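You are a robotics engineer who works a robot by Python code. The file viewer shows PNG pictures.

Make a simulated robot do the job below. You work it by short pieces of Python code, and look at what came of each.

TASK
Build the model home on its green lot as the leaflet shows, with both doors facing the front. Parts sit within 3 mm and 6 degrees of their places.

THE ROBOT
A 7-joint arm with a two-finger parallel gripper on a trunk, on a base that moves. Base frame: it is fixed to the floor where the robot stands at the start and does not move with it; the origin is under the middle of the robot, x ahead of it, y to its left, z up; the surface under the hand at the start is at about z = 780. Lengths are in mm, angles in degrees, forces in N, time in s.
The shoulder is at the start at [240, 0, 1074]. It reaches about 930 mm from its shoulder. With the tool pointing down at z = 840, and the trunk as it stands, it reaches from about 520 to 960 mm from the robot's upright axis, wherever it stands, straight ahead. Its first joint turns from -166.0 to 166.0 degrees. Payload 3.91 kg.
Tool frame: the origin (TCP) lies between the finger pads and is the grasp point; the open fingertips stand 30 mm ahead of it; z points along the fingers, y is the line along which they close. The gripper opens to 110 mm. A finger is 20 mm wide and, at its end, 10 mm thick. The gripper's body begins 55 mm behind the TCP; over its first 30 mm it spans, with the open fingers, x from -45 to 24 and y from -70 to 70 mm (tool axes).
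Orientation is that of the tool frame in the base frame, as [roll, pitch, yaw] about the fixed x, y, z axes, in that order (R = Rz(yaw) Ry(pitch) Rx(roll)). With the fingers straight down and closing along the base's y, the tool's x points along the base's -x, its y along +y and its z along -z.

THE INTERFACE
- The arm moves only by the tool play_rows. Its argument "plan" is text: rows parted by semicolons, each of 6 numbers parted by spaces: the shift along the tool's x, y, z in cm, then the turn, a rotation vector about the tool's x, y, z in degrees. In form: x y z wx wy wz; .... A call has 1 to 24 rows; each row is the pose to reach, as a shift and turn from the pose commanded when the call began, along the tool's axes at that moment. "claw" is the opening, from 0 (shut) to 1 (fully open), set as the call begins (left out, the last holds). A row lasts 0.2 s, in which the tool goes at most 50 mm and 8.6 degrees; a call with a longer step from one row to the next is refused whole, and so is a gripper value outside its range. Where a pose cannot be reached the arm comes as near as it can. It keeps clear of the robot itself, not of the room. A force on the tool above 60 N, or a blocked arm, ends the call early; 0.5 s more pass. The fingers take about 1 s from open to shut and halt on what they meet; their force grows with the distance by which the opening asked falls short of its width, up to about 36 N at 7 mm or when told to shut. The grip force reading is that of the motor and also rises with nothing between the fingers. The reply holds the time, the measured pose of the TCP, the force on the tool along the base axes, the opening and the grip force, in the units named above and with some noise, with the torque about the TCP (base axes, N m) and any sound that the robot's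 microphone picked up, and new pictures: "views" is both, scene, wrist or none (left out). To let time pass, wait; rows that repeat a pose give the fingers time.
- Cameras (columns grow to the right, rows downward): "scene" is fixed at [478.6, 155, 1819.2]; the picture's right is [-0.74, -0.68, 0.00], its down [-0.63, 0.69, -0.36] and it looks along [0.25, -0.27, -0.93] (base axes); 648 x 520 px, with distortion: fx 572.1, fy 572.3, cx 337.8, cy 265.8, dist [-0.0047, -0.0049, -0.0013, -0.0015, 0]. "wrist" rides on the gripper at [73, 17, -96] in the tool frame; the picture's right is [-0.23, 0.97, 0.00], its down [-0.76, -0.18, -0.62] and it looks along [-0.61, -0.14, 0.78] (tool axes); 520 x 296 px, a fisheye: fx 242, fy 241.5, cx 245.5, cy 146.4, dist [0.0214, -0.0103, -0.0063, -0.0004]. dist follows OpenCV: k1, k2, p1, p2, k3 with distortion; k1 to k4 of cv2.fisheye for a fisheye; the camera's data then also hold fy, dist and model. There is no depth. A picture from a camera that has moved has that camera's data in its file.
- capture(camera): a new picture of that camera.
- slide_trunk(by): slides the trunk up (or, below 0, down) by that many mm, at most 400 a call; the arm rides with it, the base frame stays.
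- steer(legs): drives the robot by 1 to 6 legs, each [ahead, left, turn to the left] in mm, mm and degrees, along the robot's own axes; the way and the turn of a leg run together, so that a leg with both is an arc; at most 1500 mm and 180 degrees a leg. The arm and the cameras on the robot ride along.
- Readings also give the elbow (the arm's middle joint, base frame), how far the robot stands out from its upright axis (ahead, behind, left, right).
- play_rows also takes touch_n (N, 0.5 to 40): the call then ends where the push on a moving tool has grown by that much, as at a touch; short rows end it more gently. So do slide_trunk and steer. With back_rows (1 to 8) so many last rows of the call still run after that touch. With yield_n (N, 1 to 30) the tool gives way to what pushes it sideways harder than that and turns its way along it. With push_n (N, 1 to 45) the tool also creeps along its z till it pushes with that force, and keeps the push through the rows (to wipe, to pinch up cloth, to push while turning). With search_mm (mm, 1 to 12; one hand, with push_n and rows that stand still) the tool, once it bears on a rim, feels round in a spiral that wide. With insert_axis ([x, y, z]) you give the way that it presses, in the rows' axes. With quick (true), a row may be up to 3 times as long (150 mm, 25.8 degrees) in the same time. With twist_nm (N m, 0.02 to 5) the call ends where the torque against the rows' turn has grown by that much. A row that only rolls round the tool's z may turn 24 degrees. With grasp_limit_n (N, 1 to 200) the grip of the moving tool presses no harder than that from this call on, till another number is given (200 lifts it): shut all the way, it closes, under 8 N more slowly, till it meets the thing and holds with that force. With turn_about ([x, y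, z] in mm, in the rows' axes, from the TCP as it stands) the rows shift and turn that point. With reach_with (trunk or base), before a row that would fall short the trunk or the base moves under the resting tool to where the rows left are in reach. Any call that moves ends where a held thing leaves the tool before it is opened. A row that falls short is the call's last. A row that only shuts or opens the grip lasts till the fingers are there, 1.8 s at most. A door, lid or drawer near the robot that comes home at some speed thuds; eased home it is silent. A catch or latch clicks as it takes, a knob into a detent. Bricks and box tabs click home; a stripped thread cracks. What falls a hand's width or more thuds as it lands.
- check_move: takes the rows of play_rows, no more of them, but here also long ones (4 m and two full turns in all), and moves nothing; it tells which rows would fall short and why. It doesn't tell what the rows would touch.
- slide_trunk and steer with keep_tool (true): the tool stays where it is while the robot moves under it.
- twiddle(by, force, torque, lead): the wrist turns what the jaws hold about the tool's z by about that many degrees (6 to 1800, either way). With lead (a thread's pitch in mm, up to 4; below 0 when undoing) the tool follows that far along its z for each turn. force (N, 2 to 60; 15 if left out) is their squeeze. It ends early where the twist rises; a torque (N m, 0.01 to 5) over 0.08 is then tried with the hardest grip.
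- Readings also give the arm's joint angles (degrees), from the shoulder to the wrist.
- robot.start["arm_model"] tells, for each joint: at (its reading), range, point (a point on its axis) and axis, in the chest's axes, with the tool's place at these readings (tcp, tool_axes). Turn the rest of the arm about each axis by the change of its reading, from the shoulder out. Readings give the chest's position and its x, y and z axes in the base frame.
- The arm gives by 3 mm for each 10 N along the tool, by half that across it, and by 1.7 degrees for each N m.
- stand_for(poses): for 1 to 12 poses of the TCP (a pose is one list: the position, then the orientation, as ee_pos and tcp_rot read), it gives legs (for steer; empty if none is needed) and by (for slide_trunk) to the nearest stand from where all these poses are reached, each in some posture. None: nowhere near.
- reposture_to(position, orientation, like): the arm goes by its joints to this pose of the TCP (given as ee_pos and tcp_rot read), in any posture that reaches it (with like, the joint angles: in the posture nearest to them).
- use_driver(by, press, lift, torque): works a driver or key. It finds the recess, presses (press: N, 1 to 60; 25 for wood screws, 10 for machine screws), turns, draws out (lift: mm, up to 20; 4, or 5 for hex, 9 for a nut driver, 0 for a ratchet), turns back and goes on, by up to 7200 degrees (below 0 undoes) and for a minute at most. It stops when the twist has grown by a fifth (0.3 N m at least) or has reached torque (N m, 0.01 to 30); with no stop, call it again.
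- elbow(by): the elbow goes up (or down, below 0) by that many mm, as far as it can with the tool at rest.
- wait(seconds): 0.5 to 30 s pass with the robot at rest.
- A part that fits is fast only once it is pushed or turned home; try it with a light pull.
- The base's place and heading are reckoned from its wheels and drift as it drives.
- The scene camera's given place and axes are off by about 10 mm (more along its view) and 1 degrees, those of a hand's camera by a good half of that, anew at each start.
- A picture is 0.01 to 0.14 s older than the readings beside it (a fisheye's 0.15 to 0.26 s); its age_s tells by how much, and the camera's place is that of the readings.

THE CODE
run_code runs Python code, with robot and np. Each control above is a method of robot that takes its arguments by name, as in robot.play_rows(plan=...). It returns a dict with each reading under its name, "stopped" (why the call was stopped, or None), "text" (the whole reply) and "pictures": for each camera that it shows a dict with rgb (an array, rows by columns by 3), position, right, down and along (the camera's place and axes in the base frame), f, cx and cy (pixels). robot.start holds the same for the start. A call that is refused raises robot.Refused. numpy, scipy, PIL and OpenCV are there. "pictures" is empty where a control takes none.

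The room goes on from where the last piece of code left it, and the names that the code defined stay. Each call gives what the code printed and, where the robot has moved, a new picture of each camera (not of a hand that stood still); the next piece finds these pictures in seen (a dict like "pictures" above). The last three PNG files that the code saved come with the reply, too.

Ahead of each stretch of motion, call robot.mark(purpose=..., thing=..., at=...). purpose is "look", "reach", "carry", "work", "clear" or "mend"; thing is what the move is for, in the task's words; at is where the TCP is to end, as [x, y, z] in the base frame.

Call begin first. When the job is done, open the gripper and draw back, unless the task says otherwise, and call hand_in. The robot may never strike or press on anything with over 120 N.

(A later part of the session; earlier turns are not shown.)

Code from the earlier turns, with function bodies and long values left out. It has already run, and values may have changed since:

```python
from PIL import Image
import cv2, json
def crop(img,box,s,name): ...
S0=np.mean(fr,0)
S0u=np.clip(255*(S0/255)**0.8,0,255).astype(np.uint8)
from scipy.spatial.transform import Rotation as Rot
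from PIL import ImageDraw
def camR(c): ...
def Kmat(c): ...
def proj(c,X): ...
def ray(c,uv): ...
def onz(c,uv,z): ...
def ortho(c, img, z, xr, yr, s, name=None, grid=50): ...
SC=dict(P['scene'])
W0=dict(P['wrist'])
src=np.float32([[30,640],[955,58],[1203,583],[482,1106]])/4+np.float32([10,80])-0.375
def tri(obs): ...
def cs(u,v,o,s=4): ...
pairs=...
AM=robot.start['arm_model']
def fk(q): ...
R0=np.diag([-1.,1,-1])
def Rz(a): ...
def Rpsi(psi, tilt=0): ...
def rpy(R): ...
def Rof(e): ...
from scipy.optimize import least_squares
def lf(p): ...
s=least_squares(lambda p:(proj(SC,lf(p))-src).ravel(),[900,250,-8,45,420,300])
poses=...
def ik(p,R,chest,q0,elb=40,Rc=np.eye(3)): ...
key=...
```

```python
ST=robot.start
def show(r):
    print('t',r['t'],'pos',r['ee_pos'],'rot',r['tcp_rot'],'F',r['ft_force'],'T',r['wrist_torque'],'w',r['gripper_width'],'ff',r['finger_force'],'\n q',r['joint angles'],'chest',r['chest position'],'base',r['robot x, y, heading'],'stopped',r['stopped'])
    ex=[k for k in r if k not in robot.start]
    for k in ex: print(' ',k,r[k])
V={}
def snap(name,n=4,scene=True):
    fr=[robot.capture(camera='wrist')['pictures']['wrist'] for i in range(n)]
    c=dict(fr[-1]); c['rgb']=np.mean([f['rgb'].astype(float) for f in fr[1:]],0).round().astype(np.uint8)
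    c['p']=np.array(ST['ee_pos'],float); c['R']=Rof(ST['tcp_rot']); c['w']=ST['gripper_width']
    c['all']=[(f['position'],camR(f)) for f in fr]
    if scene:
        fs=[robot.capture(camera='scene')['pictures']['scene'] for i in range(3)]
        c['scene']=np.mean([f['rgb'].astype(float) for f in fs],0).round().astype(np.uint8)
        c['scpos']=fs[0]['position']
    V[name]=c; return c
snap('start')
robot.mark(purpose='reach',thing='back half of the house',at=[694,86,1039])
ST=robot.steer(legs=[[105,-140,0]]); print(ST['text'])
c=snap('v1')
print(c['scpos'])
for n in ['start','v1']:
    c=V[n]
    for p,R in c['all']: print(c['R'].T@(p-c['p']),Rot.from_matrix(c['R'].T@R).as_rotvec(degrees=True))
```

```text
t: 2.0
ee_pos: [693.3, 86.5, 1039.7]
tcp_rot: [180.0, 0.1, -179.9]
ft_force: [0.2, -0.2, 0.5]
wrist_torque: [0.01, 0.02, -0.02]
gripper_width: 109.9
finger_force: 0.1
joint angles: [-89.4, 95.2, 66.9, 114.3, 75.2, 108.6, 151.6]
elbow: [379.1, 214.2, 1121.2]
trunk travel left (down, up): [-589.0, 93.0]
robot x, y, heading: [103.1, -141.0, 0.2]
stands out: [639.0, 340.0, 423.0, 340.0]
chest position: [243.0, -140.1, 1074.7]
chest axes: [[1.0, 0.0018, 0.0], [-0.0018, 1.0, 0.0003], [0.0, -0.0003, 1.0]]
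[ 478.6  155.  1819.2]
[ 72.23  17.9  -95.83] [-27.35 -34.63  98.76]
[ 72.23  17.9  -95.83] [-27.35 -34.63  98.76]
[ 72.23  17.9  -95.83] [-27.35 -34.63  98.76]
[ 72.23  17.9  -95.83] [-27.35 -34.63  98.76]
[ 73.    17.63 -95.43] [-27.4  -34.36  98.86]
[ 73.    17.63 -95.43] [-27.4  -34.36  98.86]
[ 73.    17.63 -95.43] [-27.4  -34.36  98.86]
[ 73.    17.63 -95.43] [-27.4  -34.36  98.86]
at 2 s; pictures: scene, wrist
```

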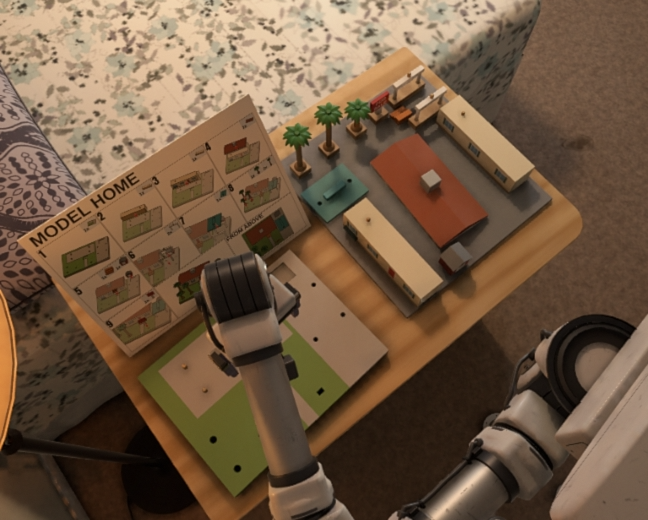

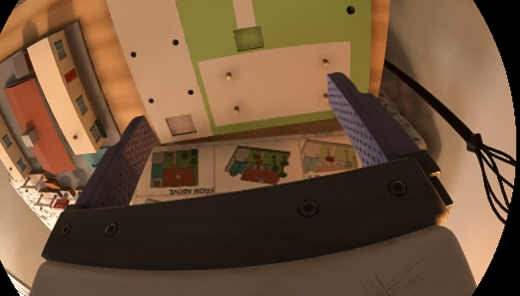

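```python
from scipy.spatial.transform import Slerp
from scipy.ndimage import gaussian_filter1d
CN_p=np.array([72.85,17.6,-95.7]); CN_R=Rot.from_rotvec([-27.38,-34.45,98.8],degrees=True).as_matrix()
def toolof(c):
    R=camR(c)@CN_R.T; return c['position']-R@CN_p,R
def now():
    return toolof(robot.capture(camera='wrist')['pictures']['wrist'])
def psiof(R):
    return np.degrees(np.arctan2(-R[0,1],R[1,1]))
def mkpath(p0,R0_,wps,vmax=42,wmax=8.2,blend=25,ramp=2.0,vend=None):
    # wps: list of (pos,R); returns dense-sampled rows with rounded corners and eased ends
    Ps=[np.array(p0,float)]+[np.array(w[0],float) for w in wps]; Rs=[R0_]+[w[1] for w in wps]
    seg=[max(np.linalg.norm(Ps[i+1]-Ps[i])/vmax,np.degrees(Rot.from_matrix(Rs[i].T@Rs[i+1]).magnitude())/wmax,1e-3) for i in range(len(wps))]
    T=np.r_[0,np.cumsum(seg)]; sl=Slerp(T,Rot.from_matrix(Rs)); Ps=np.array(Ps)
    lin=lambda t:np.array([np.interp(t,T,Ps[:,k]) for k in range(3)])
    def pos(t):
        for i in range(1,len(Ps)-1):
            la=np.linalg.norm(Ps[i]-Ps[i-1])+1e-9; lb=np.linalg.norm(Ps[i+1]-Ps[i])+1e-9
            a=seg[i-1]*min(.5,blend/la); b=seg[i]*min(.5,blend/lb)
            if T[i]-a<t<T[i]+b:
                u=(t-T[i]+a)/(a+b); return (1-u)**2*lin(T[i]-a)+2*u*(1-u)*Ps[i]+u*u*lin(T[i]+b)
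        return lin(t)
    n=max(2,int(np.ceil(T[-1]+ramp)))
    k=np.arange(n)+.5; rr=min(ramp,n/2)+1e-9; v=np.minimum(1,np.minimum(k,n-k)/rr); ts=np.cumsum(v)/v.sum()*T[-1]; ts[-1]=T[-1]
    return [(pos(t),sl(min(t,T[-1])).as_matrix()) for t in ts]
def plan_of(p0,R0_,rows):
    return '; '.join(' '.join('%.3f'%x for x in np.r_[R0_.T@(p-p0)/10,Rot.from_matrix(R0_.T@R).as_rotvec(degrees=True)]) for p,R in rows)
LOG=[]
def go(wps,claw=None,check=False,vmax=42,wmax=8.2,blend=25,ramp=2.0,hold=0,**kw):
    global ST
    p0,Ra=now(); rows=mkpath(p0,Ra,wps,vmax,wmax,blend,ramp); rows+=[rows[-1]]*hold
    if check:
        idx=np.unique(np.linspace(0,len(rows)-1,min(24,len(rows))).round().astype(int))
        print(len(rows),robot.check_move(plan=plan_of(p0,Ra,[rows[i] for i in idx]))['text']); return
    nc=int(np.ceil(len(rows)/24)); per=int(np.ceil(len(rows)/nc))
    for i in range(0,len(rows),per):
        ch=rows[i:i+per]; a=dict(plan=plan_of(p0,Ra,ch),**kw)
        if claw is not None and i==0: a['claw']=claw
        ST=robot.play_rows(**a); p0,Ra=ch[-1]
        if ST['stopped']: break
    p,R=now(); LOG.append((p,R,ST['ee_pos'],ST['tcp_rot'])); show(ST)
    print(' rows',len(rows),'now',p,'psi %.2f'%psiof(R),'err',p-wps[-1][0],Rot.from_matrix(R@wps[-1][1].T).as_rotvec(degrees=True))
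    return ST
go([([695,-215,1020],Rpsi(85)),([697,-522,960],Rpsi(172))],check=True)
robot.mark(purpose='reach',thing='back half of the house',at=[697,-522,960])
go([([695,-215,1005],Rpsi(85))])
snap('v2')
if not ST['stopped']:
    go([([697,-522,960],Rpsi(172))])
    snap('v3')
def big(n,s=3,box=(0,0,520,230),name='a.png',g=0.8):
    crop(np.clip(255*(V[n]['rgb']/255)**g,0,255).astype(np.uint8),box,s,name)
big('v1',name='a.png');big('v2',name='b.png');big('v3',name='c.png')
```

```text
23 every row is in reach
t 5.0 pos [695.8, -215.1, 1004.7] rot [179.8, 0.1, -94.8] F [-0.1, -0.4, 0.3] T [-0.04, 0.02, 0.0] w 109.9 ff 0.0 
 q [-55.3, 107.3, 75.0, 126.9, 67.2, 91.3, 20.9] chest [243.4, -140.2, 1074.8] base [103.4, -141.3, 0.2] stopped None
  joints allow a turn about the tool's z of [150.0, -200.0]
 rows 13 now [ 696.02 -215.26 1005.61] psi 85.09 err [ 1.02 -0.26  0.61] [0.22 0.15 0.09]
t 8.0 pos [695.9, -522.1, 961.0] rot [-179.9, 0.0, -8.2] F [-0.4, -0.2, 0.7] T [0.0, -0.03, 0.02] w 109.9 ff 0.0 
 q [-2.3, 109.3, 93.3, 97.6, 71.3, 84.4, -85.5] chest [243.2, -140.3, 1074.4] base [103.3, -141.3, 0.2] stopped None
  joints allow a turn about the tool's z of [260.0, -90.0]
 rows 13 now [ 695.52 -521.63  962.13] psi 171.84 err [-1.48  0.37  2.13] [ 0.12 -0.02 -0.16]
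at 8 s; pictures: scene, wrist, a.png, b.png, c.png
```

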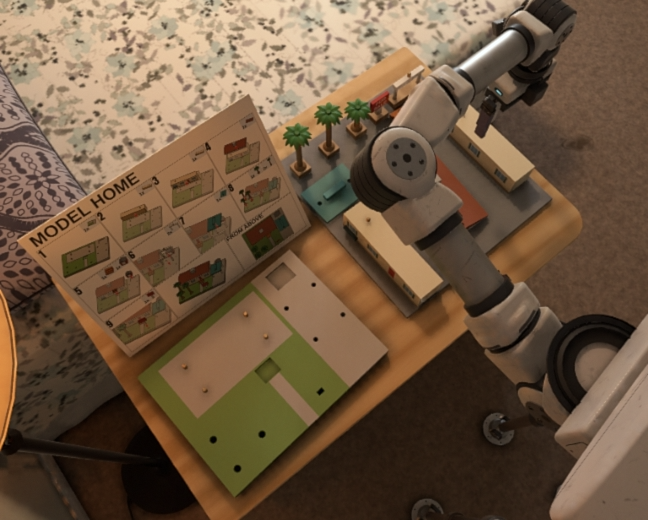

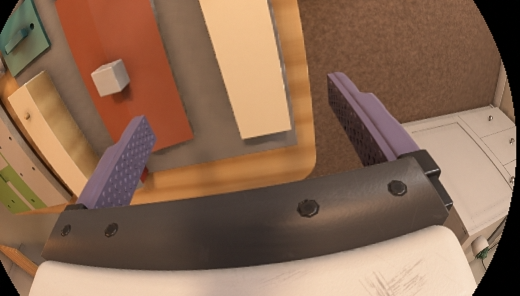

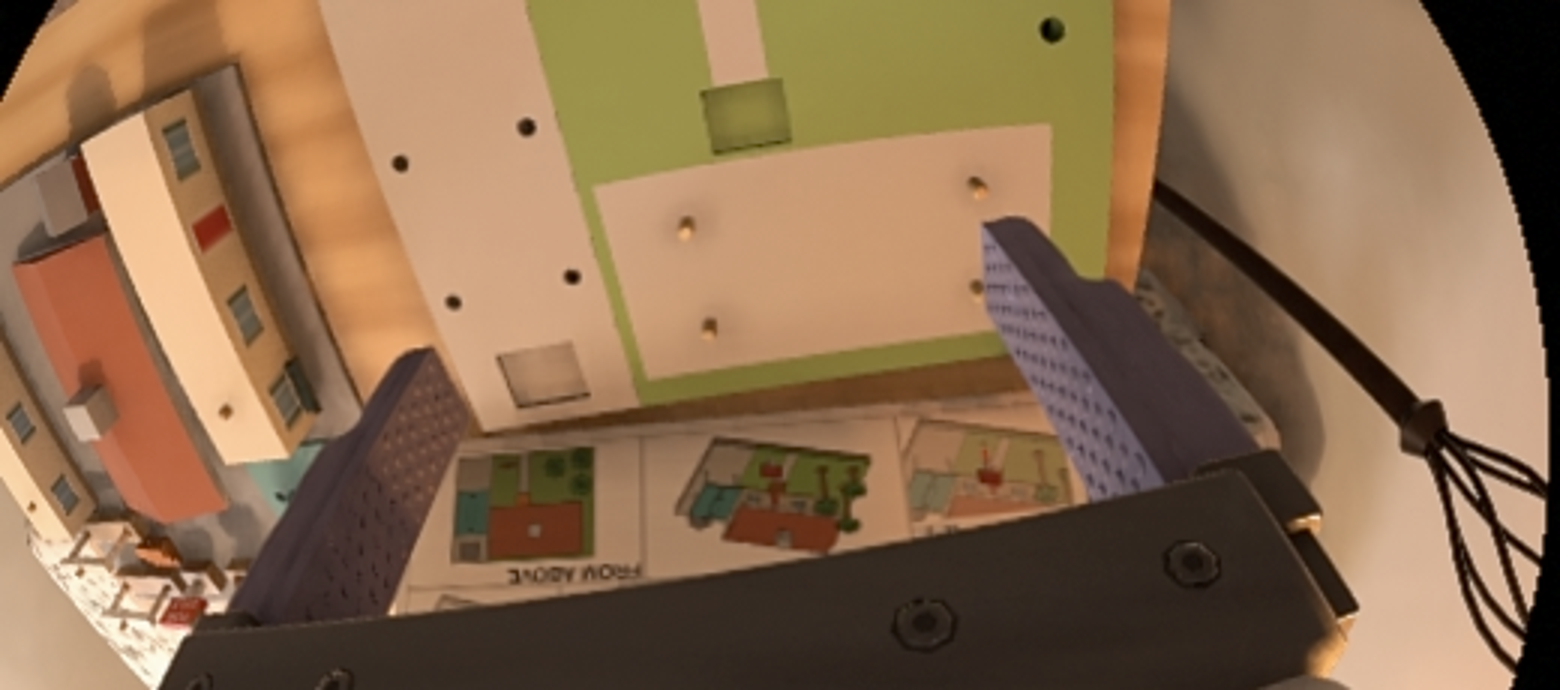

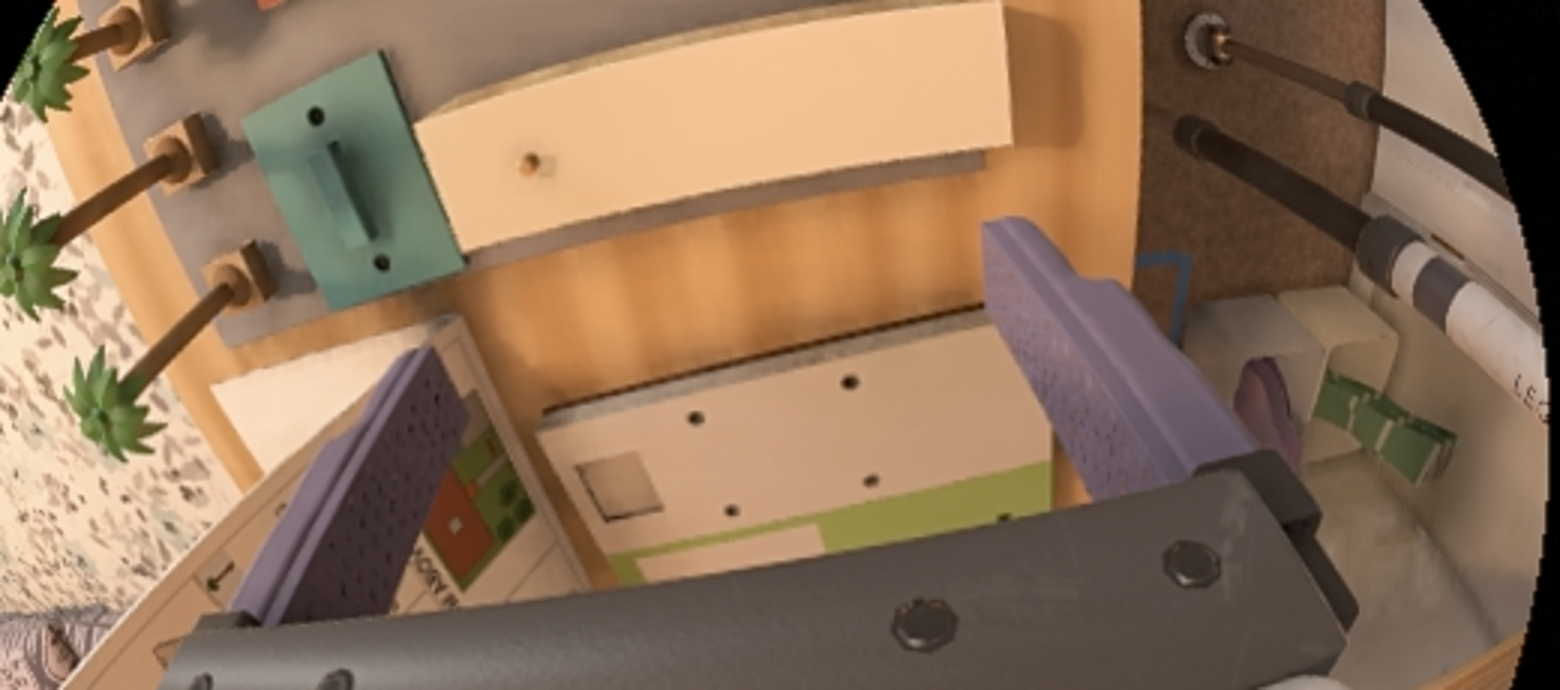

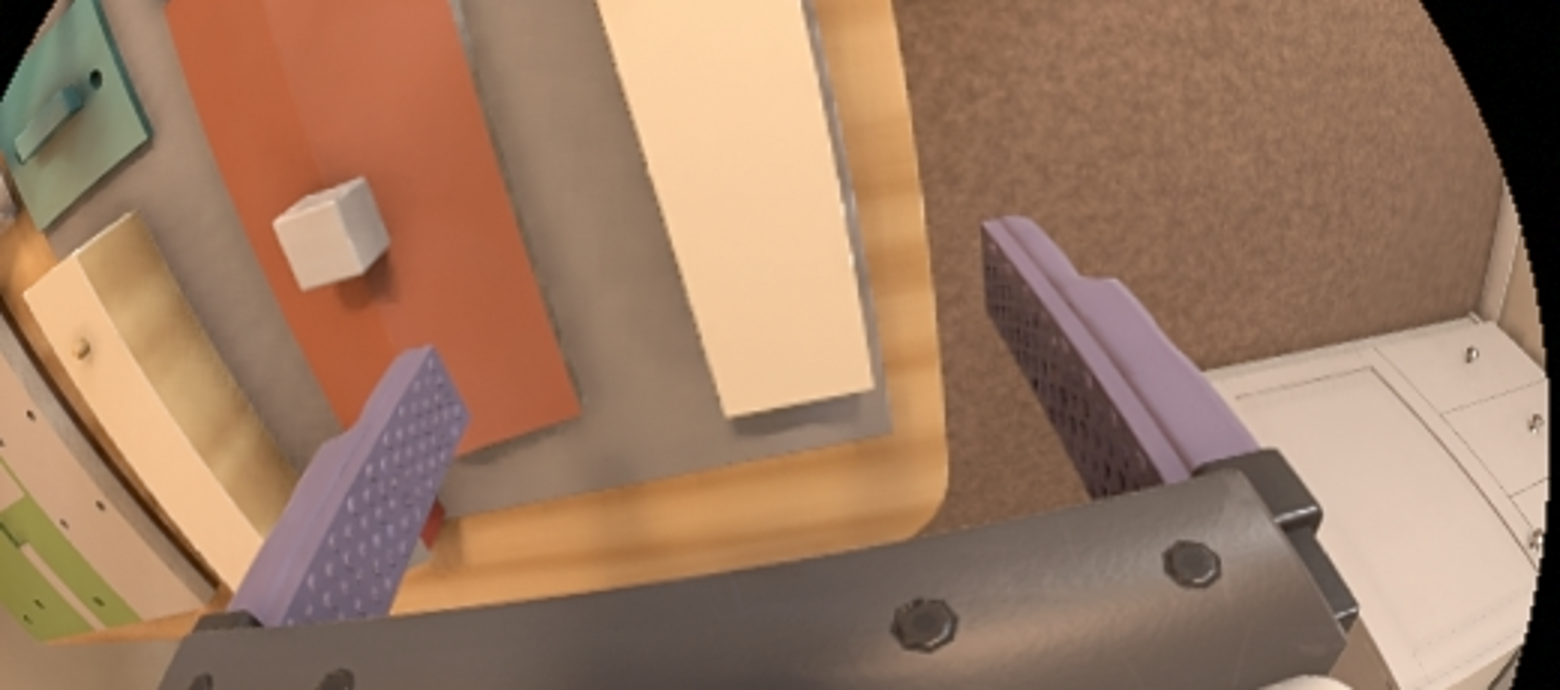

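```python
PR={}; X={}
def par(n,v,s): PR[n]=(v,s); X[n]=v
def pars(pre,names,vals,sig):
    for i,(n,v) in enumerate(zip(names.split(),vals)): par(pre+n,v,sig[i] if hasattr(sig,'__len__') else sig)
six='x y z a b c'
pars('S.',six,[0]*6,[10,10,20,1,1,1]); pars('H.',six,[0]*6,[6,6,6,.7,.7,.7])
par('H.f',0,.003);par('S.f',0,.003);par('H.cx',0,.7);par('H.cy',0,.7)
def addview(n,sp=.4,sr=.08): pars(n+'.',six,[0]*6,[sp]*3+[sr]*3)
pars('start.',six,[0]*6,[4,4,.5,.08,.08,.4])
for n in ['v1','v2','v3']: addview(n)
def g6(x,p): return np.array([x[p+k] for k in 'xyz']),cv2.Rodrigues(np.radians([x[p+k] for k in 'abc']))[0]
TOOL={}
def tool(x,n):
    if n not in TOOL: TOOL[n]=toolof(V[n])
    p,R=TOOL[n]
    if n+'.x' in x:
        dp,dR=g6(x,n+'.'); return p+dp,dR@R
    return p,R
SCR=camR(SC)
def camR(c):
    if 'Rm' in c: return c['Rm']
    R=np.array([c['right'],c['down'],c['along']],float).T
    u,s,vt=np.linalg.svd(R); return u@vt
def cam(n,x=None):
    x=x or X
    if n[0]=='S':
        dp,dR=g6(x,'S.'); c=dict(SC); c['position']=SC['position']+dp; c['Rm']=dR@SCR; k=1+x['S.f']
    else:
        p,R=(np.zeros(3),np.eye(3)) if n[0]=='T' else tool(x,n)
        dp,dR=g6(x,'H.'); c=dict(W0); c['position']=p+R@(CN_p+dp); c['Rm']=R@dR@CN_R; k=1+x['H.f']; c['cx']+=x['H.cx']; c['cy']+=x['H.cy']
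    c['f']*=k; c['fy']*=k
    return c
def img(n):
    if n=='S': return S0.round().astype(np.uint8)
    if n[0]=='S': return V[n[2:]]['scene']
    if n[0]=='T': return V[n[2:]]['rgb']
    return V[n]['rgb']
def rz(a):
    a=np.radians(a); c,s=np.cos(a),np.sin(a); return np.array([[c,-s,0],[s,c,0],[0,0,1]])
def rect(d,n,u0,u1,v0,v1,z):
    d[n+'FR']=(u0,v0,z);d[n+'FL']=(u0,v1,z);d[n+'BL']=(u1,v1,z);d[n+'BR']=(u1,v0,z)
def crect(d,n,u,v,du,dv,z): rect(d,n,u-du/2,u+du/2,v-dv/2,v+dv/2,z)
def loop(n): return [(n+a,n+b) for a,b in [('FR','FL'),('FL','BL'),('BL','BR'),('BR','FR')]]
SH={}; OBJ={}
pars('lot_','U V pu pv pU pV ga gb gh hu hv hU hV su sv sU sV tu tv tU tV nu nv nU nV p1u p1v p2u p2v p3u p3v',[272,360,58,31,112,220,28,71,10,2,-130,80,68,104,-130,38,46,-16,3,31,37,-108,-45,8,12,-40,155,-105,155,-92,86],15)
def sh_lot(x):
    g=lambda k:x['lot_'+k]; d={}
    crect(d,'',0,0,g('U'),g('V'),0); crect(d,'pad',g('pu'),g('pv'),g('pU'),g('pV'),0)
    crect(d,'peg',g('pu'),g('pv'),2*g('ga'),2*g('gb'),g('gh')); crect(d,'pegb',g('pu'),g('pv'),2*g('ga'),2*g('gb'),0)
    crect(d,'h',g('hu'),g('hv'),g('hU'),g('hV'),0); crect(d,'shed',g('su'),g('sv'),g('sU'),g('sV'),0); crect(d,'st',g('tu'),g('tv'),g('tU'),g('tV'),0)
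    crect(d,'sg',g('nu'),g('nv'),g('nU'),g('nV'),0); d['sign']=(g('nu'),g('nv'),0)
    for k in ['p1','p2','p3']: d[k]=(g(k+'u'),g(k+'v'),0)
    return d
SH['lot']=sh_lot
pars('half_','L W H g gh',[220,56,56,71,8],[5,3,6,5,4])
def sh_half(x):
    g=lambda k:x['half_'+k]; d={}
    crect(d,'',0,0,g('L'),g('W'),0); crect(d,'b',0,0,g('L'),g('W'),-g('H')); d['peg']=(g('g'),0,g('gh')); d['pegb']=(g('g'),0,0); return d
SH['half']=sh_half
def addobj(n,shape,p,th,sig=(20,20,20,5)):
    OBJ[n]=dict(shape=shape); pars(n+'.','x y z t',list(p)+[th],sig)
def pose(n,x=None):
    x=x or X; o=OBJ[n]
    if 'fn' in o: return o['fn'](x)
    if 'R' in o:
        p,dR=g6(x,n+'.'); return p,dR@o['R']
    return np.array([x[n+'.'+k] for k in 'xyz']),rz(x[n+'.t'])
def pts(n,x=None):
    x=x or X; p,R=pose(n,x); d=SH[OBJ[n]['shape']](x); A=np.array(list(d.values()),float)@R.T+p
    return dict(zip(d,A))
addobj('lot','lot',[718,90,798],-4); addobj('bh','half',[697,-522,845],-8); addobj('fh','half',[682,-220,845],-8)
PO={}; EO={}
def click(view,obj,d,o=(0,0),s=3,sig=.7):
    for k,uv in d.items(): PO[(view,obj,k)]=(cs(*uv,o,s),sig)
def resid(x,detail=False,keys=None):
    C={};O={};out={}
    def gc(v):
        if v not in C: C[v]=cam(v,x)
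        return C[v]
    def go_(o):
        if o not in O: O[o]=pts(o,x)
        return O[o]
    for key in (keys if keys is not None else list(PO)+list(EO)):
        if len(key)==3:
            v,o,k=key; uv,s=PO[key]; out[key]=(proj(gc(v),go_(o)[k])-uv)/s
        else:
            v,o,a,b=key; rays,s,_=EO[key]; c=gc(v); P_=go_(o); A=P_[a]-c['position']; B=P_[b]-c['position']
            n=np.array([A[1]*B[2]-A[2]*B[1],A[2]*B[0]-A[0]*B[2],A[0]*B[1]-A[1]*B[0]]); n=n@c['Rm']/np.linalg.norm(n)
            if v[0]=='S': rr=rays[0]+rays[1]*x['S.f']
            else: rr=rays[0]+rays[1]*x['H.f']+rays[2]*x['H.cx']+rays[3]*x['H.cy']
            out[key]=rr@n*c['f']/s
    return out
def solve(free=None,verbose=True,iters=8):
    names=[n for n in X if free is None or any(n.startswith(f) for f in free)]
    allk=list(PO)+list(EO); views={k[0] for k in allk}; objs={k[1] for k in allk}
    sigc=lambda v,x:(lambda c:np.r_[c['position'],c['Rm'].ravel(),c['f'],c['cx'],c['cy']])(cam(v,x))
    c0={v:sigc(v,X) for v in views}; o0={o:np.array(list(pts(o).values())) for o in objs}; dep={}
    for n in names:
        x=dict(X); x[n]+=1e-3
        dv={v for v in views if n[:2] in('S.','H.') or n.startswith(v+'.')}; dv={v for v in dv if np.any(sigc(v,x)!=c0[v])}
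        do={o for o in objs if (n.startswith(o+'.') or '_' in n or 'fn' in OBJ[o]) and np.any(np.array(list(pts(o,x).values()))!=o0[o])}
        dep[n]=[k for k in allk if k[0] in dv or k[1] in do]
    used=set(sum(dep.values(),[])); keys=[k for k in allk if k in used]
    mu=np.array([PR[n][0] for n in names]); sg=np.array([PR[n][1] for n in names])
    for it in range(iters):
        r0=resid(X,keys=keys); off={}; i=0
        for k in keys: off[k]=slice(i,i+len(r0[k])); i+=len(r0[k])
        r=np.concatenate([r0[k] for k in keys]); J=np.zeros((len(r),len(names)))
        px=np.concatenate([r0[k]*(EO[k][1]/.4 if len(k)==4 else 1/2) for k in keys])
        for j,n in enumerate(names):
            x=dict(X); e=1e-4; x[n]+=e
            for k,v in resid(x,keys=dep[n]).items(): J[off[k],j]=(v-r0[k])/e
        w=1/(1+px**2) if it>1 else 1/np.sqrt(1+px**2)
        xv=np.array([X[n] for n in names]); A=J.T@(J*w[:,None])+np.diag(1/sg**2)
        dx=np.linalg.solve(A,-J.T@(w*r)-(xv-mu)/sg**2)
        for n,v in zip(names,xv+dx): X[n]=float(v)
    global SD
    SD=dict(zip(names,np.sqrt(np.diag(np.linalg.inv(A)))))
    if verbose:
        r0=resid(X,keys=keys)
        for k,v in r0.items():
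            if len(k)==3 and np.abs(v).max()>2.2: print('  pt',k,v*PO[k][1])
            if len(k)==4 and np.median(np.abs(v))*EO[k][1]>.5: print('  edge',k,len(v),round(np.median(v)*EO[k][1],2))
        print('rms',np.sqrt(np.mean(w*r*r)).round(2))
def rep(*pre):
    for p in pre: print(p,' '.join('%s=%.2f(%.2f)'%(n[len(p):],X[n]*(100 if n.endswith('.f') else 1),SD.get(n,0)) for n in X if n.startswith(p)))
click('S','lot',{'sign':(801,645),'FR':(1073,482),'BL':(72,592),'BR':(677,78),'hFR':(891,338),'hFL':(782,437),'hBR':(774,218),'hBL':(666,313),'padFL':(311,753),'padBL':(153,567),'padBR':(534,245),'padFR':(691,413),'shedBR':(654,129),'shedBL':(583,187),'shedFL':(634,241),'shedFR':(704,180),'stBR':(599,510),'stBL':(540,564),'stFL':(584,613),'stFR':(644,557)},(120,230),4)
click('S:v3','lot',{'p1':(213,439.5),'p2':(237,468),'p3':(262,434),'FL':(235,496)},s=1)
click('start','lot',{'sign':(547,308),'FR':(272,331),'BL':(1175,687),'FL':(1121,108),'hFR':(388,521),'hFL':(501,494),'padFL':(1075,472),'padBL':(1101,672),'padBR':(668,724),'p1':(1064,367),'p2':(1039,204),'p3':(862,273)},s=4)
click('v1','lot',{'hFR':(400,163),'hFL':(527,127),'hBR':(453,302),'hBL':(572,277),'p1':(1051,29),'padFR':(593,187),'padFL':(1051,124),'padBR':(646,380),'BR':(482,432),'shedFR':(497,354),'shedFL':(572,341),'shedBL':(591,397),'shedBR':(517,408),'stFR':(700,90),'stFL':(783,78),'stBL':(792,142),'stBR':(714,154),'pegFR':(686,233),'pegBR':(710,334),'pegFL':(981,191)})
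click('v2','lot',{'hFR':(850,382),'hFL':(871,481),'hBR':(696,418),'hBL':(732,511),'BR':(537,433),'padFR':(819,524),'padBR':(635,559)})
click('v3','lot',{'hFR':(100,506),'hFL':(64,523),'hBR':(30,414),'sign':(98,601)},sig=1)
click('S','fh',{'FL':(605,1040),'FR':(693,965),'BL':(296,690),'BR':(384,630),'peg':(396,716)},(270,40),4)
click('S','bh',{'FL':(977,573),'FR':(1059,506),'BL':(680,276),'BR':(758,219),'bFL':(956,608)},(270,40),4)
click('start','fh',{'FL':(128,466),'FR':(68,482)},s=4)
click('v1','fh',{'FL':(144,112),'FR':(81,143),'BL':(289,457),'BR':(226,464),'bFL':(190,89)})
click('v2','fh',{'FL':(1012,144),'FR':(1002,2),'BL':(468,253),'BR':(416,122),'peg':(527,167)})
click('v3','fh',{'BL':(24,293),'BR':(76,251),'bBR':(134,211)})
click('v3','bh',{'FL':(726,417),'FR':(873,388)})
pars('fin_','w z g',[10,30,0],[1.5,.7,.7])
def sh_fin(x):
    d={}
    for k,sx,sy in [('Rn',1,1),('Rf',-1,1),('Ln',1,-1),('Lf',-1,-1)]: d[k]=(sx*x['fin_w'],sy*(55+x['fin_g']),x['fin_z'])
    return d
SH['fin']=sh_fin; OBJ['fin']=dict(shape='fin',fn=lambda x:(np.zeros(3),np.eye(3)))
solve(); rep('S.','H.','start.','v1.','v2.','v3.','lot.','lot_','half_','fh.','bh.')
print({k:(proj(cam('T:v3'),p)+.5)*3 for k,p in pts('fin').items()})
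```

```text
pt ('S', 'fh', 'BL') [-0.33  1.78]
rms 0.46
S. x=9.45(6.69) y=-0.97(5.59) z=8.38(6.81) a=0.15(0.29) b=0.72(0.37) c=0.79(0.23) f=0.02(0.00)
H. x=-8.76(1.62) y=5.14(1.35) z=-0.28(5.16) a=-0.45(0.20) b=0.38(0.26) c=0.48(0.22) f=0.14(0.00) cx=-0.01(0.67) cy=-0.11(0.66)
start. x=-0.62(1.20) y=2.20(1.16) z=0.10(0.46) a=-0.02(0.08) b=0.01(0.08) c=0.15(0.15)
v1. x=-0.01(0.39) y=-0.06(0.39) z=-0.07(0.37) a=-0.01(0.08) b=0.02(0.08) c=0.05(0.07)
v2. x=-0.03(0.39) y=0.07(0.39) z=0.08(0.38) a=0.03(0.08) b=0.01(0.08) c=-0.09(0.07)
v3. x=0.01(0.40) y=-0.03(0.40) z=-0.07(0.39) a=-0.02(0.08) b=0.00(0.08) c=0.03(0.08)
lot. x=715.47(1.17) y=95.12(1.15) z=802.75(5.36) t=-3.54(0.23)
lot_ U=270.08(1.29) V=360.30(1.54) pu=62.46(0.65) pv=35.81(0.58) pU=111.71(0.90) pV=221.39(1.09) ga=28.13(0.69) gb=70.26(0.74) gh=11.81(1.83) hu=10.46(0.60) hv=-132.29(0.75) hU=80.38(0.69) hV=68.39(0.73) su=105.63(0.80) sv=-132.02(0.84) sU=36.62(0.99) sV=44.63(0.94) tu=-13.17(0.65) tv=2.69(0.64) tU=30.58(0.81) tV=36.33(0.78) nu=-104.99(0.99) nv=-40.79(1.04) nU=8.00(15.00) nV=12.00(15.00) p1u=-40.12(0.87) p1v=148.44(0.94) p2u=-104.42(1.01) p2v=148.34(1.02) p3u=-90.62(0.98) p3v=81.94(0.94)
half_ L=219.68(0.95) W=56.22(0.58) H=43.55(1.25) g=70.26(1.12) gh=8.67(2.38)
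fh. x=691.93(0.62) y=-221.97(0.76) z=835.99(5.28) t=-7.39(0.27)
bh. x=711.81(1.55) y=-533.36(1.34) z=837.35(5.49) t=-7.97(0.45)
{'Rn': array([969.64, 214.15]), 'Rf': array([977.27, 305.81]), 'Ln': array([433.58, 338.01]), 'Lf': array([472.61, 412.74])}
at 8 s; pictures: none, as the robot has not moved
```

```python
from scipy.ndimage import map_coordinates
def polymask(polys,shape=(296,520)):
    m=np.zeros(shape,np.uint8)
    for p in polys: cv2.fillPoly(m,[np.round(np.array(p)).astype(np.int32)],1)
    return m
BODY=np.array([(0,900),(0,700),(150,690),(195,612),(390,605),(700,560),(1090,490),(1200,455),(1280,440),(1400,600),(1560,900)])/3
def gripmask(n):
    w=V[n]['w']/2; c=cam('T:'+n); polys=[BODY]
    for s in (1,-1):
        for (z0,t0,z1,t1) in [(31,11,10,14),(12,22,-55,26)]:
            P_=[(x,s*(w+t),z) for x in(-11,11) for z,tt in((z0,t0),(z1,t1)) for t in(-.5,tt)]
            polys.append(cv2.convexHull(proj(c,P_).astype(np.float32))[:,0])
    m=polymask(polys)|(cv2.erode((V['v3']['rgb'].max(2)<6).astype(np.uint8),np.ones((3,3))))
    return cv2.dilate(m,np.ones((7,7),np.uint8))
def localrays(view,uv):
    base=SC if view[0]=='S' else W0
    def rr(df=0,dx=0,dy=0):
        c=dict(base); c['Rm']=np.eye(3); c['f']*=1+df; c['fy']*=1+df; c['cx']+=dx; c['cy']+=dy; return ray(c,uv)
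    r0=rr(); return [r0,(rr(df=1e-3)-r0)/1e-3,rr(dx=1)-r0,rr(dy=1)-r0]
def edges(view,obj,el,rad=2.5,thr=5,excl=(),tr=(0,1),end=2.5,sig=.3):
    I=img(view).astype(float); c=cam(view); P_=pts(obj)
    m=gripmask(view) if view[0] not in 'ST' else np.zeros(I.shape[:2],np.uint8)
    if len(excl): m=m|polymask(excl,I.shape[:2])
    for a,b in el:
        t=np.linspace(tr[0],tr[1],600); uv=proj(c,P_[a]+t[:,None]*(P_[b]-P_[a]))
        s=np.r_[0,np.cumsum(np.minimum(5,np.linalg.norm(np.diff(uv,axis=0),axis=1)))]; tg=np.gradient(uv,axis=0); tg/=np.linalg.norm(tg,axis=1,keepdims=True)+1e-12
        out=[]; o=np.arange(-rad-.5,rad+.51,.25)
        for i in np.unique(np.searchsorted(s,np.arange(end,s[-1]-end+1e-6,1.0 if s[-1]<60 else 2.3))):
            if i>=len(uv): continue
            p=uv[i]
            if not(3<p[0]<I.shape[1]-4 and 3<p[1]<I.shape[0]-4) or m[int(p[1]+.5),int(p[0]+.5)]: continue
            nr=np.array([-tg[i,1],tg[i,0]]); pr=0
            for k in(-1,0,1):
                q=p+o[:,None]*nr+k*tg[i]*.8; pr=pr+np.stack([map_coordinates(I[...,ch],[q[:,1],q[:,0]],order=1,mode='nearest') for ch in range(3)],-1)/3
            g=np.linalg.norm((pr[4:]-pr[:-4])*[1,1.3,.8],axis=1); oo=o[2:-2]; j=g.argmax()
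            if g[j]<thr or j<2 or j>len(g)-3: continue
            ww=np.clip(g-.6*g[j],0,None)*(np.abs(oo-oo[j])<=1.3); out.append(p+nr*(ww@oo)/ww.sum())
        EO.pop((view,obj,a,b),None)
        if len(out)>=3: out=np.array(out); EO[(view,obj,a,b)]=(localrays(view,out),sig*np.sqrt(max(1,len(out)/4)),out)
def blobs(view,obj,d,sig=.2):
    I=img(view).astype(float)[...,:2].mean(2); c=cam(view); P_=pts(obj); m=gripmask(view) if view[0]!='S' else np.zeros(I.shape); Ro=pose(obj)[1]
    for k,r in d.items():
        p=P_[k].copy(); ok=True
        for it in range(3):
            uv=proj(c,p); mmpx=np.linalg.norm(p-c['position'])/c['f']; rp=r/mmpx+2
            if not(rp<uv[0]<I.shape[1]-rp and rp<uv[1]<I.shape[0]-rp) or m[int(uv[1]),int(uv[0])]: ok=False;break
            RR=r+2.5*mmpx+1; g=np.linspace(-RR,RR,41); A,B=np.meshgrid(g,g); q=proj(c,p+np.stack([A,B,0*A],-1)@Ro.T)
            v=map_coordinates(I,[q[...,1],q[...,0]],order=1); rr=np.hypot(A,B); bg=np.median(v[(rr>RR*.9)&(rr<RR*1.1)])
            w=np.clip((bg-v)/bg-.12,0,.3)*(rr<RR)
            if w.sum()<5: ok=False;break
            p=p+Ro@[(w*A).sum()/w.sum(),(w*B).sum()/w.sum(),0]
        if ok: PO[(view,obj,k)]=(proj(c,p),sig)
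def overlay(view,items,box=None,s=3,name='a.png',g=.8,dots=True):
    I=np.clip(255*(img(view)/255)**g,0,255).astype(np.uint8); box=box or (0,0,I.shape[1],230 if view[0]!='S' else I.shape[0])
    im=Image.fromarray(I).crop(box); im=im.resize((int(im.width*s),int(im.height*s)),Image.BICUBIC); d=ImageDraw.Draw(im,'RGBA'); c=cam(view)
    f=lambda uv:(np.array(uv)-box[:2]+.5)*s-.5
    for obj,el in items.items():
        P_=pts(obj)
        for e in el:
            if isinstance(e,str):
                u,v=f(proj(c,P_[e])); d.line([(u-4,v),(u+4,v)],fill=(0,255,255,255)); d.line([(u,v-4),(u,v+4)],fill=(0,255,255,255))
            else:
                uv=proj(c,P_[e[0]]+np.linspace(0,1,30)[:,None]*(P_[e[1]]-P_[e[0]])); uv=uv[np.abs(uv).max(1)<900]
                if len(uv)>1: d.line([tuple(p) for p in f(uv)],fill=(0,255,255,170))
    if dots:
        for k,v in EO.items():
            if k[0]==view:
                for p in f(v[2]): d.rectangle([p[0]-.5,p[1]-.5,p[0]+.5,p[1]+.5],fill=(255,0,255,255))
    if name: im.save(name)
    return im
HOLES={'hFR':4,'hFL':4,'hBR':4,'hBL':4,'p1':6,'p2':6,'p3':6,'sign':7}
LE=loop('pad')+[('FL','BL'),('BL','BR')]
for it in range(2):
    for v in ['S:v3','start','v1','v2']:
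        blobs(v,'lot',HOLES); edges(v,'lot',LE+loop('shed')+loop('st')+([('BR','FR'),('FR','FL')] if v!='v2' else []))
    for v in ['S','v1','v2','v3','start']: edges(v,'fh',loop(''))
    for v in ['S','v3']: edges(v,'bh',loop(''))
    solve(verbose=it==1)
rep('S.','H.','start.','v1.','v2.','v3.','lot.','lot_','half_','fh.','bh.')
FE=[('Rn','Rf'),('Ln','Lf')]
ims=[overlay('T:'+v,{'fin':FE},b,12,None) for v in('v3','v2') for b in[(125,105,175,155),(310,62,360,112)]]
def sheet(ims,nc,name):
    w=max(i.width for i in ims);h=max(i.height for i in ims); S_=Image.new('RGB',(w*nc,h*int(np.ceil(len(ims)/nc))))
    for i,m in enumerate(ims): S_.paste(m,(i%nc*w,i//nc*h))
    S_.save(name)
sheet(ims,2,'a.png')
ALL={'lot':loop('')+loop('pad')+loop('st')+loop('shed')+list(HOLES)+[('peg'+k,'pegb'+k) for k in('FR','FL','BR','BL')],'fh':loop('')+loop('b')+[('peg','pegb')],'bh':loop('')+loop('b')+[('peg','pegb')]}
sheet([overlay(v,ALL,name=None) for v in('v1','v2')],1,'b.png')
```

```text
pt ('start', 'lot', 'FR') [-1.85  0.12]
  pt ('start', 'fh', 'FL') [-1.65 -0.15]
  pt ('v2', 'fh', 'BL') [-2.02 -0.72]
  edge ('start', 'lot', 'shedBL', 'shedBR') 10 1.63
rms 0.21
S. x=8.10(3.71) y=4.03(3.19) z=6.23(6.16) a=-0.09(0.14) b=0.60(0.19) c=0.62(0.16) f=0.03(0.00)
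H. x=-9.37(0.89) y=5.97(0.90) z=-0.33(5.15) a=-0.52(0.14) b=0.40(0.14) c=0.68(0.17) f=0.19(0.00) cx=0.07(0.63) cy=-0.21(0.56)
start. x=-0.05(0.87) y=2.03(0.81) z=0.07(0.38) a=0.02(0.06) b=0.01(0.07) c=0.26(0.08)
v1. x=-0.01(0.39) y=-0.08(0.39) z=-0.09(0.31) a=-0.10(0.06) b=0.03(0.07) c=0.17(0.06)
v2. x=-0.05(0.39) y=0.10(0.39) z=0.16(0.32) a=0.06(0.07) b=0.06(0.07) c=-0.27(0.06)
v3. x=0.04(0.40) y=-0.04(0.40) z=-0.11(0.35) a=-0.02(0.07) b=-0.02(0.08) c=0.08(0.07)
lot. x=716.12(0.86) y=95.11(0.82) z=802.72(5.20) t=-3.66(0.16)
lot_ U=271.31(0.73) V=362.03(0.96) pu=62.57(0.25) pv=36.07(0.19) pU=112.67(0.38) pV=221.59(0.61) ga=28.21(0.67) gb=70.24(0.68) gh=11.39(1.53) hu=10.30(0.19) hv=-131.90(0.37) hU=80.36(0.27) hV=68.29(0.27) su=105.67(0.33) sv=-131.88(0.38) sU=37.79(0.27) sV=45.70(0.26) tu=-13.25(0.18) tv=2.84(0.18) tU=31.99(0.23) tV=37.42(0.23) nu=-105.24(0.38) nv=-40.39(0.32) nU=8.00(15.00) nV=12.00(15.00) p1u=-39.83(0.28) p1v=148.81(0.44) p2u=-104.34(0.39) p2v=148.73(0.46) p3u=-90.16(0.36) p3v=82.34(0.34)
half_ L=220.79(0.57) W=56.50(0.21) H=44.26(1.15) g=69.11(1.01) gh=8.38(2.23)
fh. x=692.04(0.44) y=-221.65(0.50) z=836.75(5.19) t=-7.67(0.18)
bh. x=711.28(0.98) y=-534.69(0.81) z=837.08(5.22) t=-8.30(0.19)
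at 8 s; pictures: a.png, b.png
```

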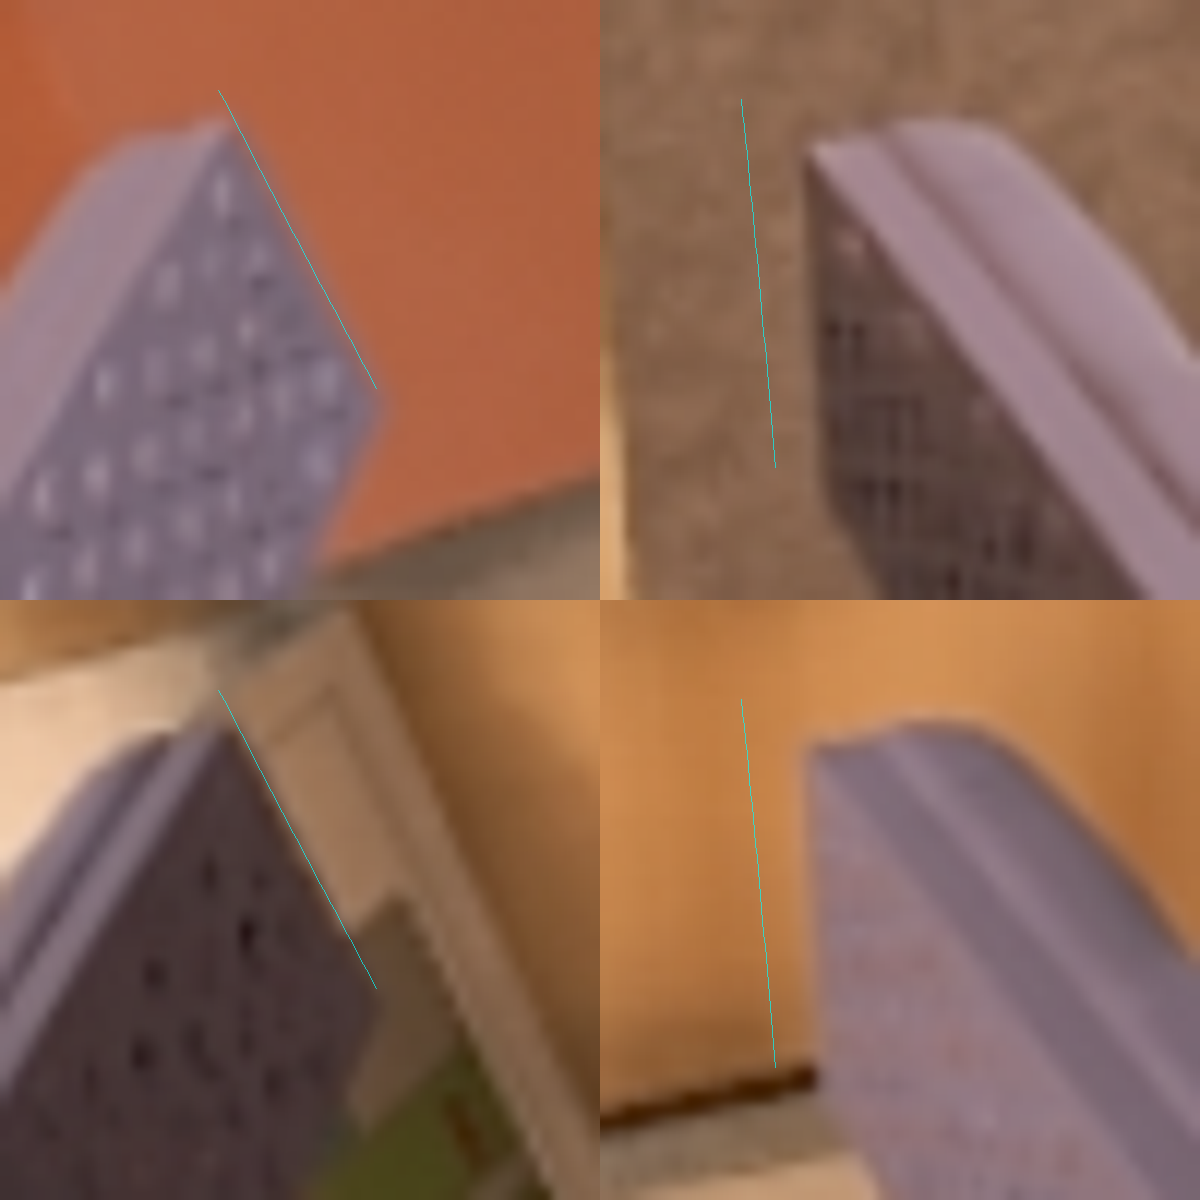

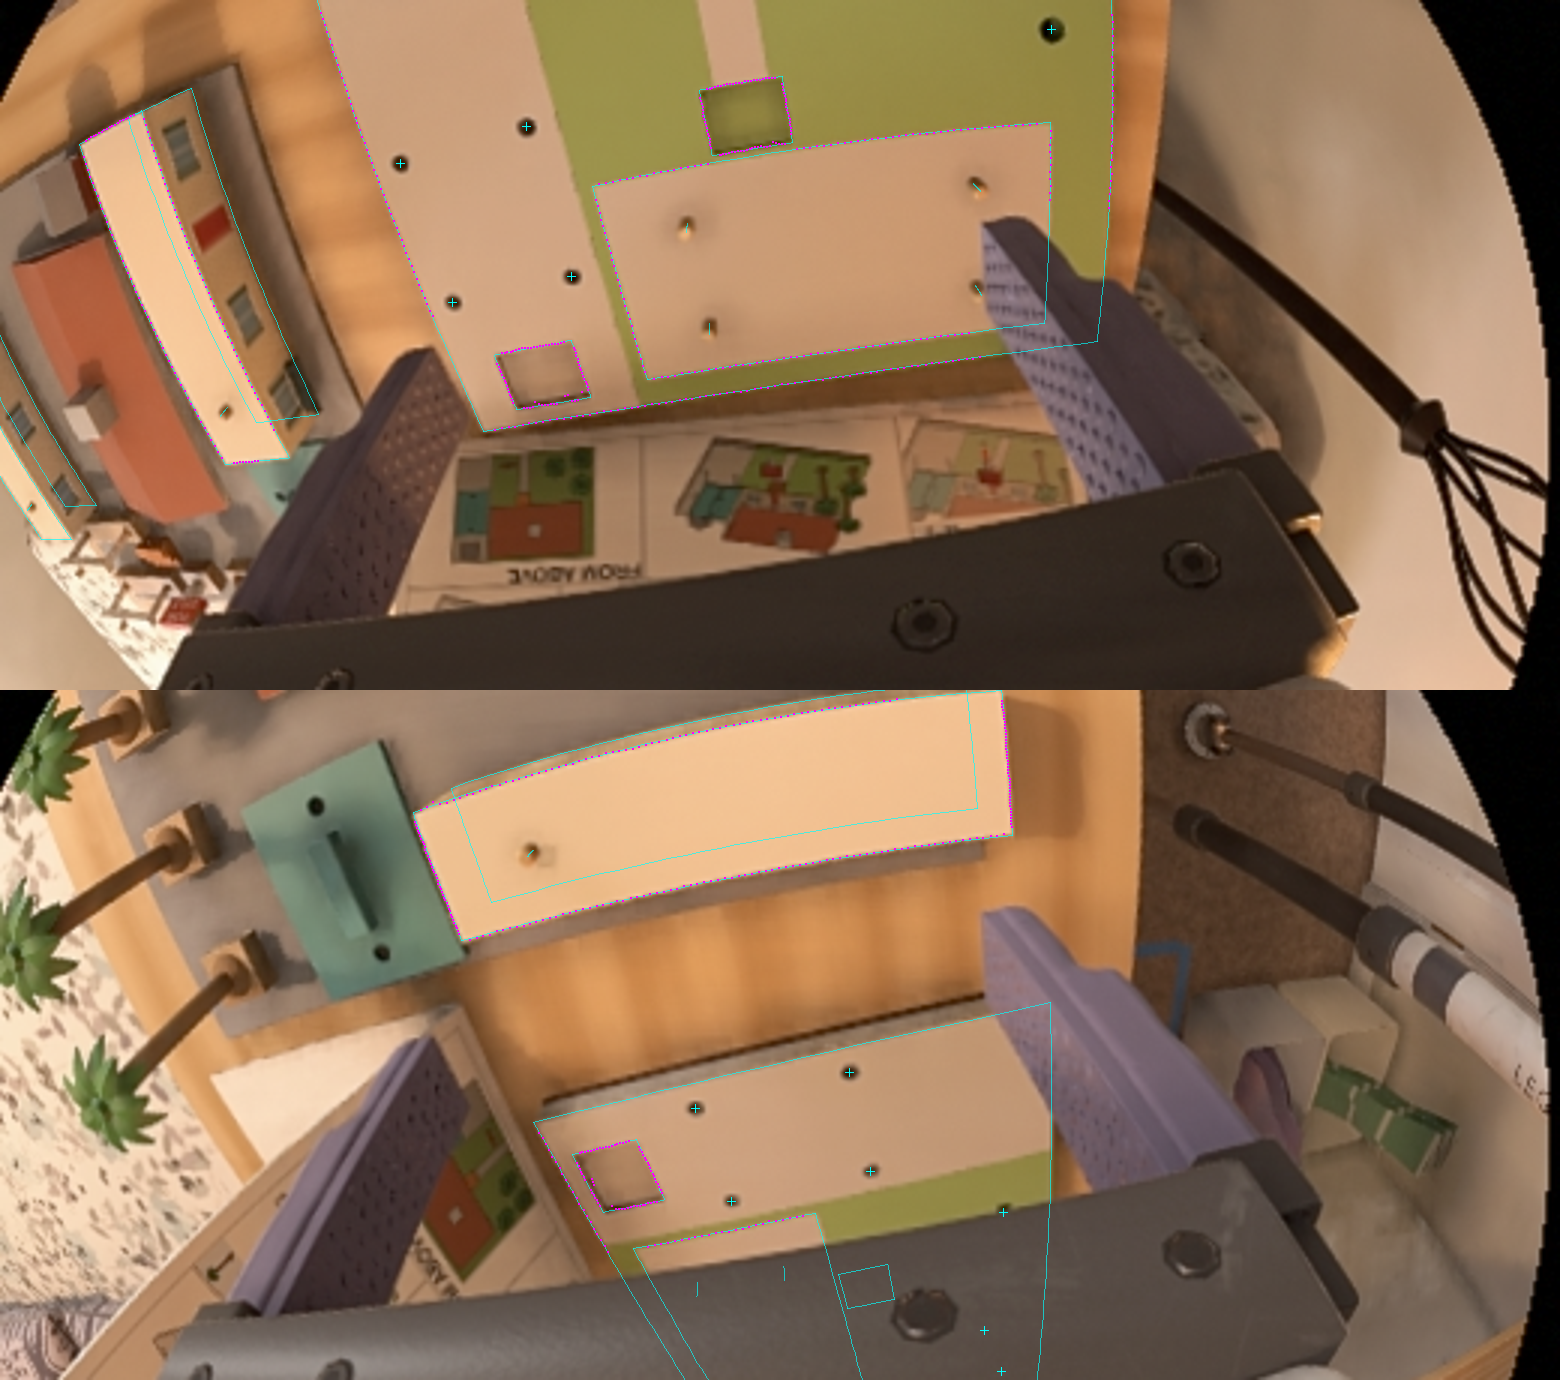

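```python
click('T:v3','fin',{'Ln':(230,122),'Lf':(392,410)},(125,105),12,.4)
click('T:v3','fin',{'Rn':(203,146),'Rf':(222,508)},(310,62),12,.4)
def addview(n,sp=.7,sr=.12): pars(n+'.',six,[0]*6,[sp]*3+[sr,sr,.25])
for n in ['v1','v2','v3']: addview(n)
solve()
rep('S.','H.','fin_','start.','v1.','v2.','v3.','lot.','lot_','half_','fh.','bh.')
print(resid(X,keys=[k for k in PO if k[1]=='fin']))
```

```text
pt ('start', 'lot', 'FR') [-1.83  0.14]
  pt ('start', 'fh', 'FL') [-1.61 -0.12]
  pt ('v2', 'fh', 'BL') [-2.04 -0.5 ]
  edge ('start', 'lot', 'shedBL', 'shedBR') 10 1.63
rms 0.21
S. x=4.45(3.75) y=-1.61(3.08) z=2.35(3.83) a=0.05(0.16) b=0.45(0.20) c=0.96(0.13) f=0.07(0.00)
H. x=-8.28(0.70) y=3.67(0.38) z=2.30(1.35) a=-0.52(0.14) b=0.28(0.15) c=0.26(0.14) f=-0.01(0.00) cx=-0.08(0.63) cy=0.27(0.57)
fin_ w=9.76(0.17) z=29.96(0.69) g=0.23(0.50)
start. x=-0.29(0.97) y=0.58(0.99) z=0.04(0.41) a=0.01(0.07) b=0.02(0.07) c=0.19(0.13)
v1. x=0.17(0.62) y=-0.40(0.65) z=-0.18(0.43) a=-0.14(0.08) b=-0.01(0.09) c=0.09(0.12)
v2. x=-0.79(0.53) y=0.78(0.56) z=0.17(0.47) a=0.08(0.10) b=0.13(0.10) c=-0.58(0.13)
v3. x=0.58(0.64) y=-0.38(0.66) z=-0.06(0.55) a=-0.05(0.10) b=-0.06(0.11) c=0.07(0.14)
lot. x=715.00(0.86) y=93.47(0.76) z=801.42(1.34) t=-3.34(0.14)
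lot_ U=270.76(0.73) V=361.10(0.93) pu=62.41(0.25) pv=35.99(0.19) pU=112.50(0.39) pV=221.06(0.61) ga=28.19(0.67) gb=70.08(0.68) gh=11.28(1.53) hu=10.29(0.19) hv=-131.54(0.37) hU=80.20(0.27) hV=68.08(0.25) su=105.46(0.32) sv=-131.60(0.38) sU=37.70(0.27) sV=45.62(0.26) tu=-13.26(0.18) tv=2.78(0.18) tU=31.91(0.23) tV=37.32(0.23) nu=-105.02(0.37) nv=-40.35(0.33) nU=8.00(15.00) nV=12.00(15.00) p1u=-39.87(0.29) p1v=148.37(0.42) p2u=-104.17(0.40) p2v=148.25(0.43) p3u=-89.99(0.36) p3v=82.04(0.32)
half_ L=220.00(0.52) W=56.28(0.19) H=44.00(1.13) g=68.96(1.00) gh=7.95(2.22)
fh. x=692.39(0.52) y=-222.39(0.56) z=835.59(1.30) t=-7.47(0.16)
bh. x=713.49(0.89) y=-533.73(0.78) z=835.70(1.44) t=-7.93(0.19)
{('T:v3', 'fin', 'Ln'): array([ 0.82, -0.09]), ('T:v3', 'fin', 'Lf'): array([-0.82,  1.26]), ('T:v3', 'fin', 'Rn'): array([-0.83, -0.21]), ('T:v3', 'fin', 'Rf'): array([ 0.4, -0.5])}
at 8 s; pictures: none, as the robot has not moved
```

```python
def grip(claw,n=1,**kw):
    global ST
    ST=robot.play_rows(plan='; '.join(['0 0 0 0 0 0']*n),claw=claw,**kw); show(ST); return ST
def mark(pu,th,at): robot.mark(purpose=pu,thing=th,at=[round(float(a),1) for a in at])
tg=np.array([713.0,-533.4,840.5])
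mark('reach','back half of the house',tg)
go([(tg,Rpsi(172.0))],claw=80/110,vmax=30)
if not ST['stopped']:
    snap('v4')
    grip(0,grasp_limit_n=25)
    snap('v5')
addview('v4');addview('v5')
sheet([overlay(v,ALL,name=None) for v in('v4','v5')],1,'a.png')
```

```text
t 9.8 pos [714.0, -536.7, 839.5] rot [179.5, 0.0, -8.2] F [0.7, 0.4, -0.1] T [0.0, 0.01, 0.0] w 80.1 ff 0.1 
 q [1.3, 99.8, 103.7, 94.4, 81.0, 75.3, -85.1] chest [243.3, -140.3, 1074.4] base [103.3, -141.3, 0.2] stopped None
  joints allow a turn about the tool's z of [250.0, -100.0]
 rows 7 now [ 713.71 -535.63  839.6 ] psi 171.85 err [ 0.71 -2.23 -0.9 ] [-0.4   0.16 -0.15]
t 11.7 pos [714.0, -536.6, 839.5] rot [179.8, 0.1, -7.7] F [-0.9, 0.5, 0.0] T [0.04, -0.06, 0.06] w 56.0 ff 21.3 
 q [1.4, 99.8, 103.7, 94.3, 80.9, 75.5, -85.6] chest [243.2, -140.3, 1074.4] base [103.3, -141.3, 0.2] stopped None
  mean force [0.07, 0.0, 0.2]
  joints allow a turn about the tool's z of [250.0, -100.0]
at 12 s; pictures: scene, wrist, a.png
```

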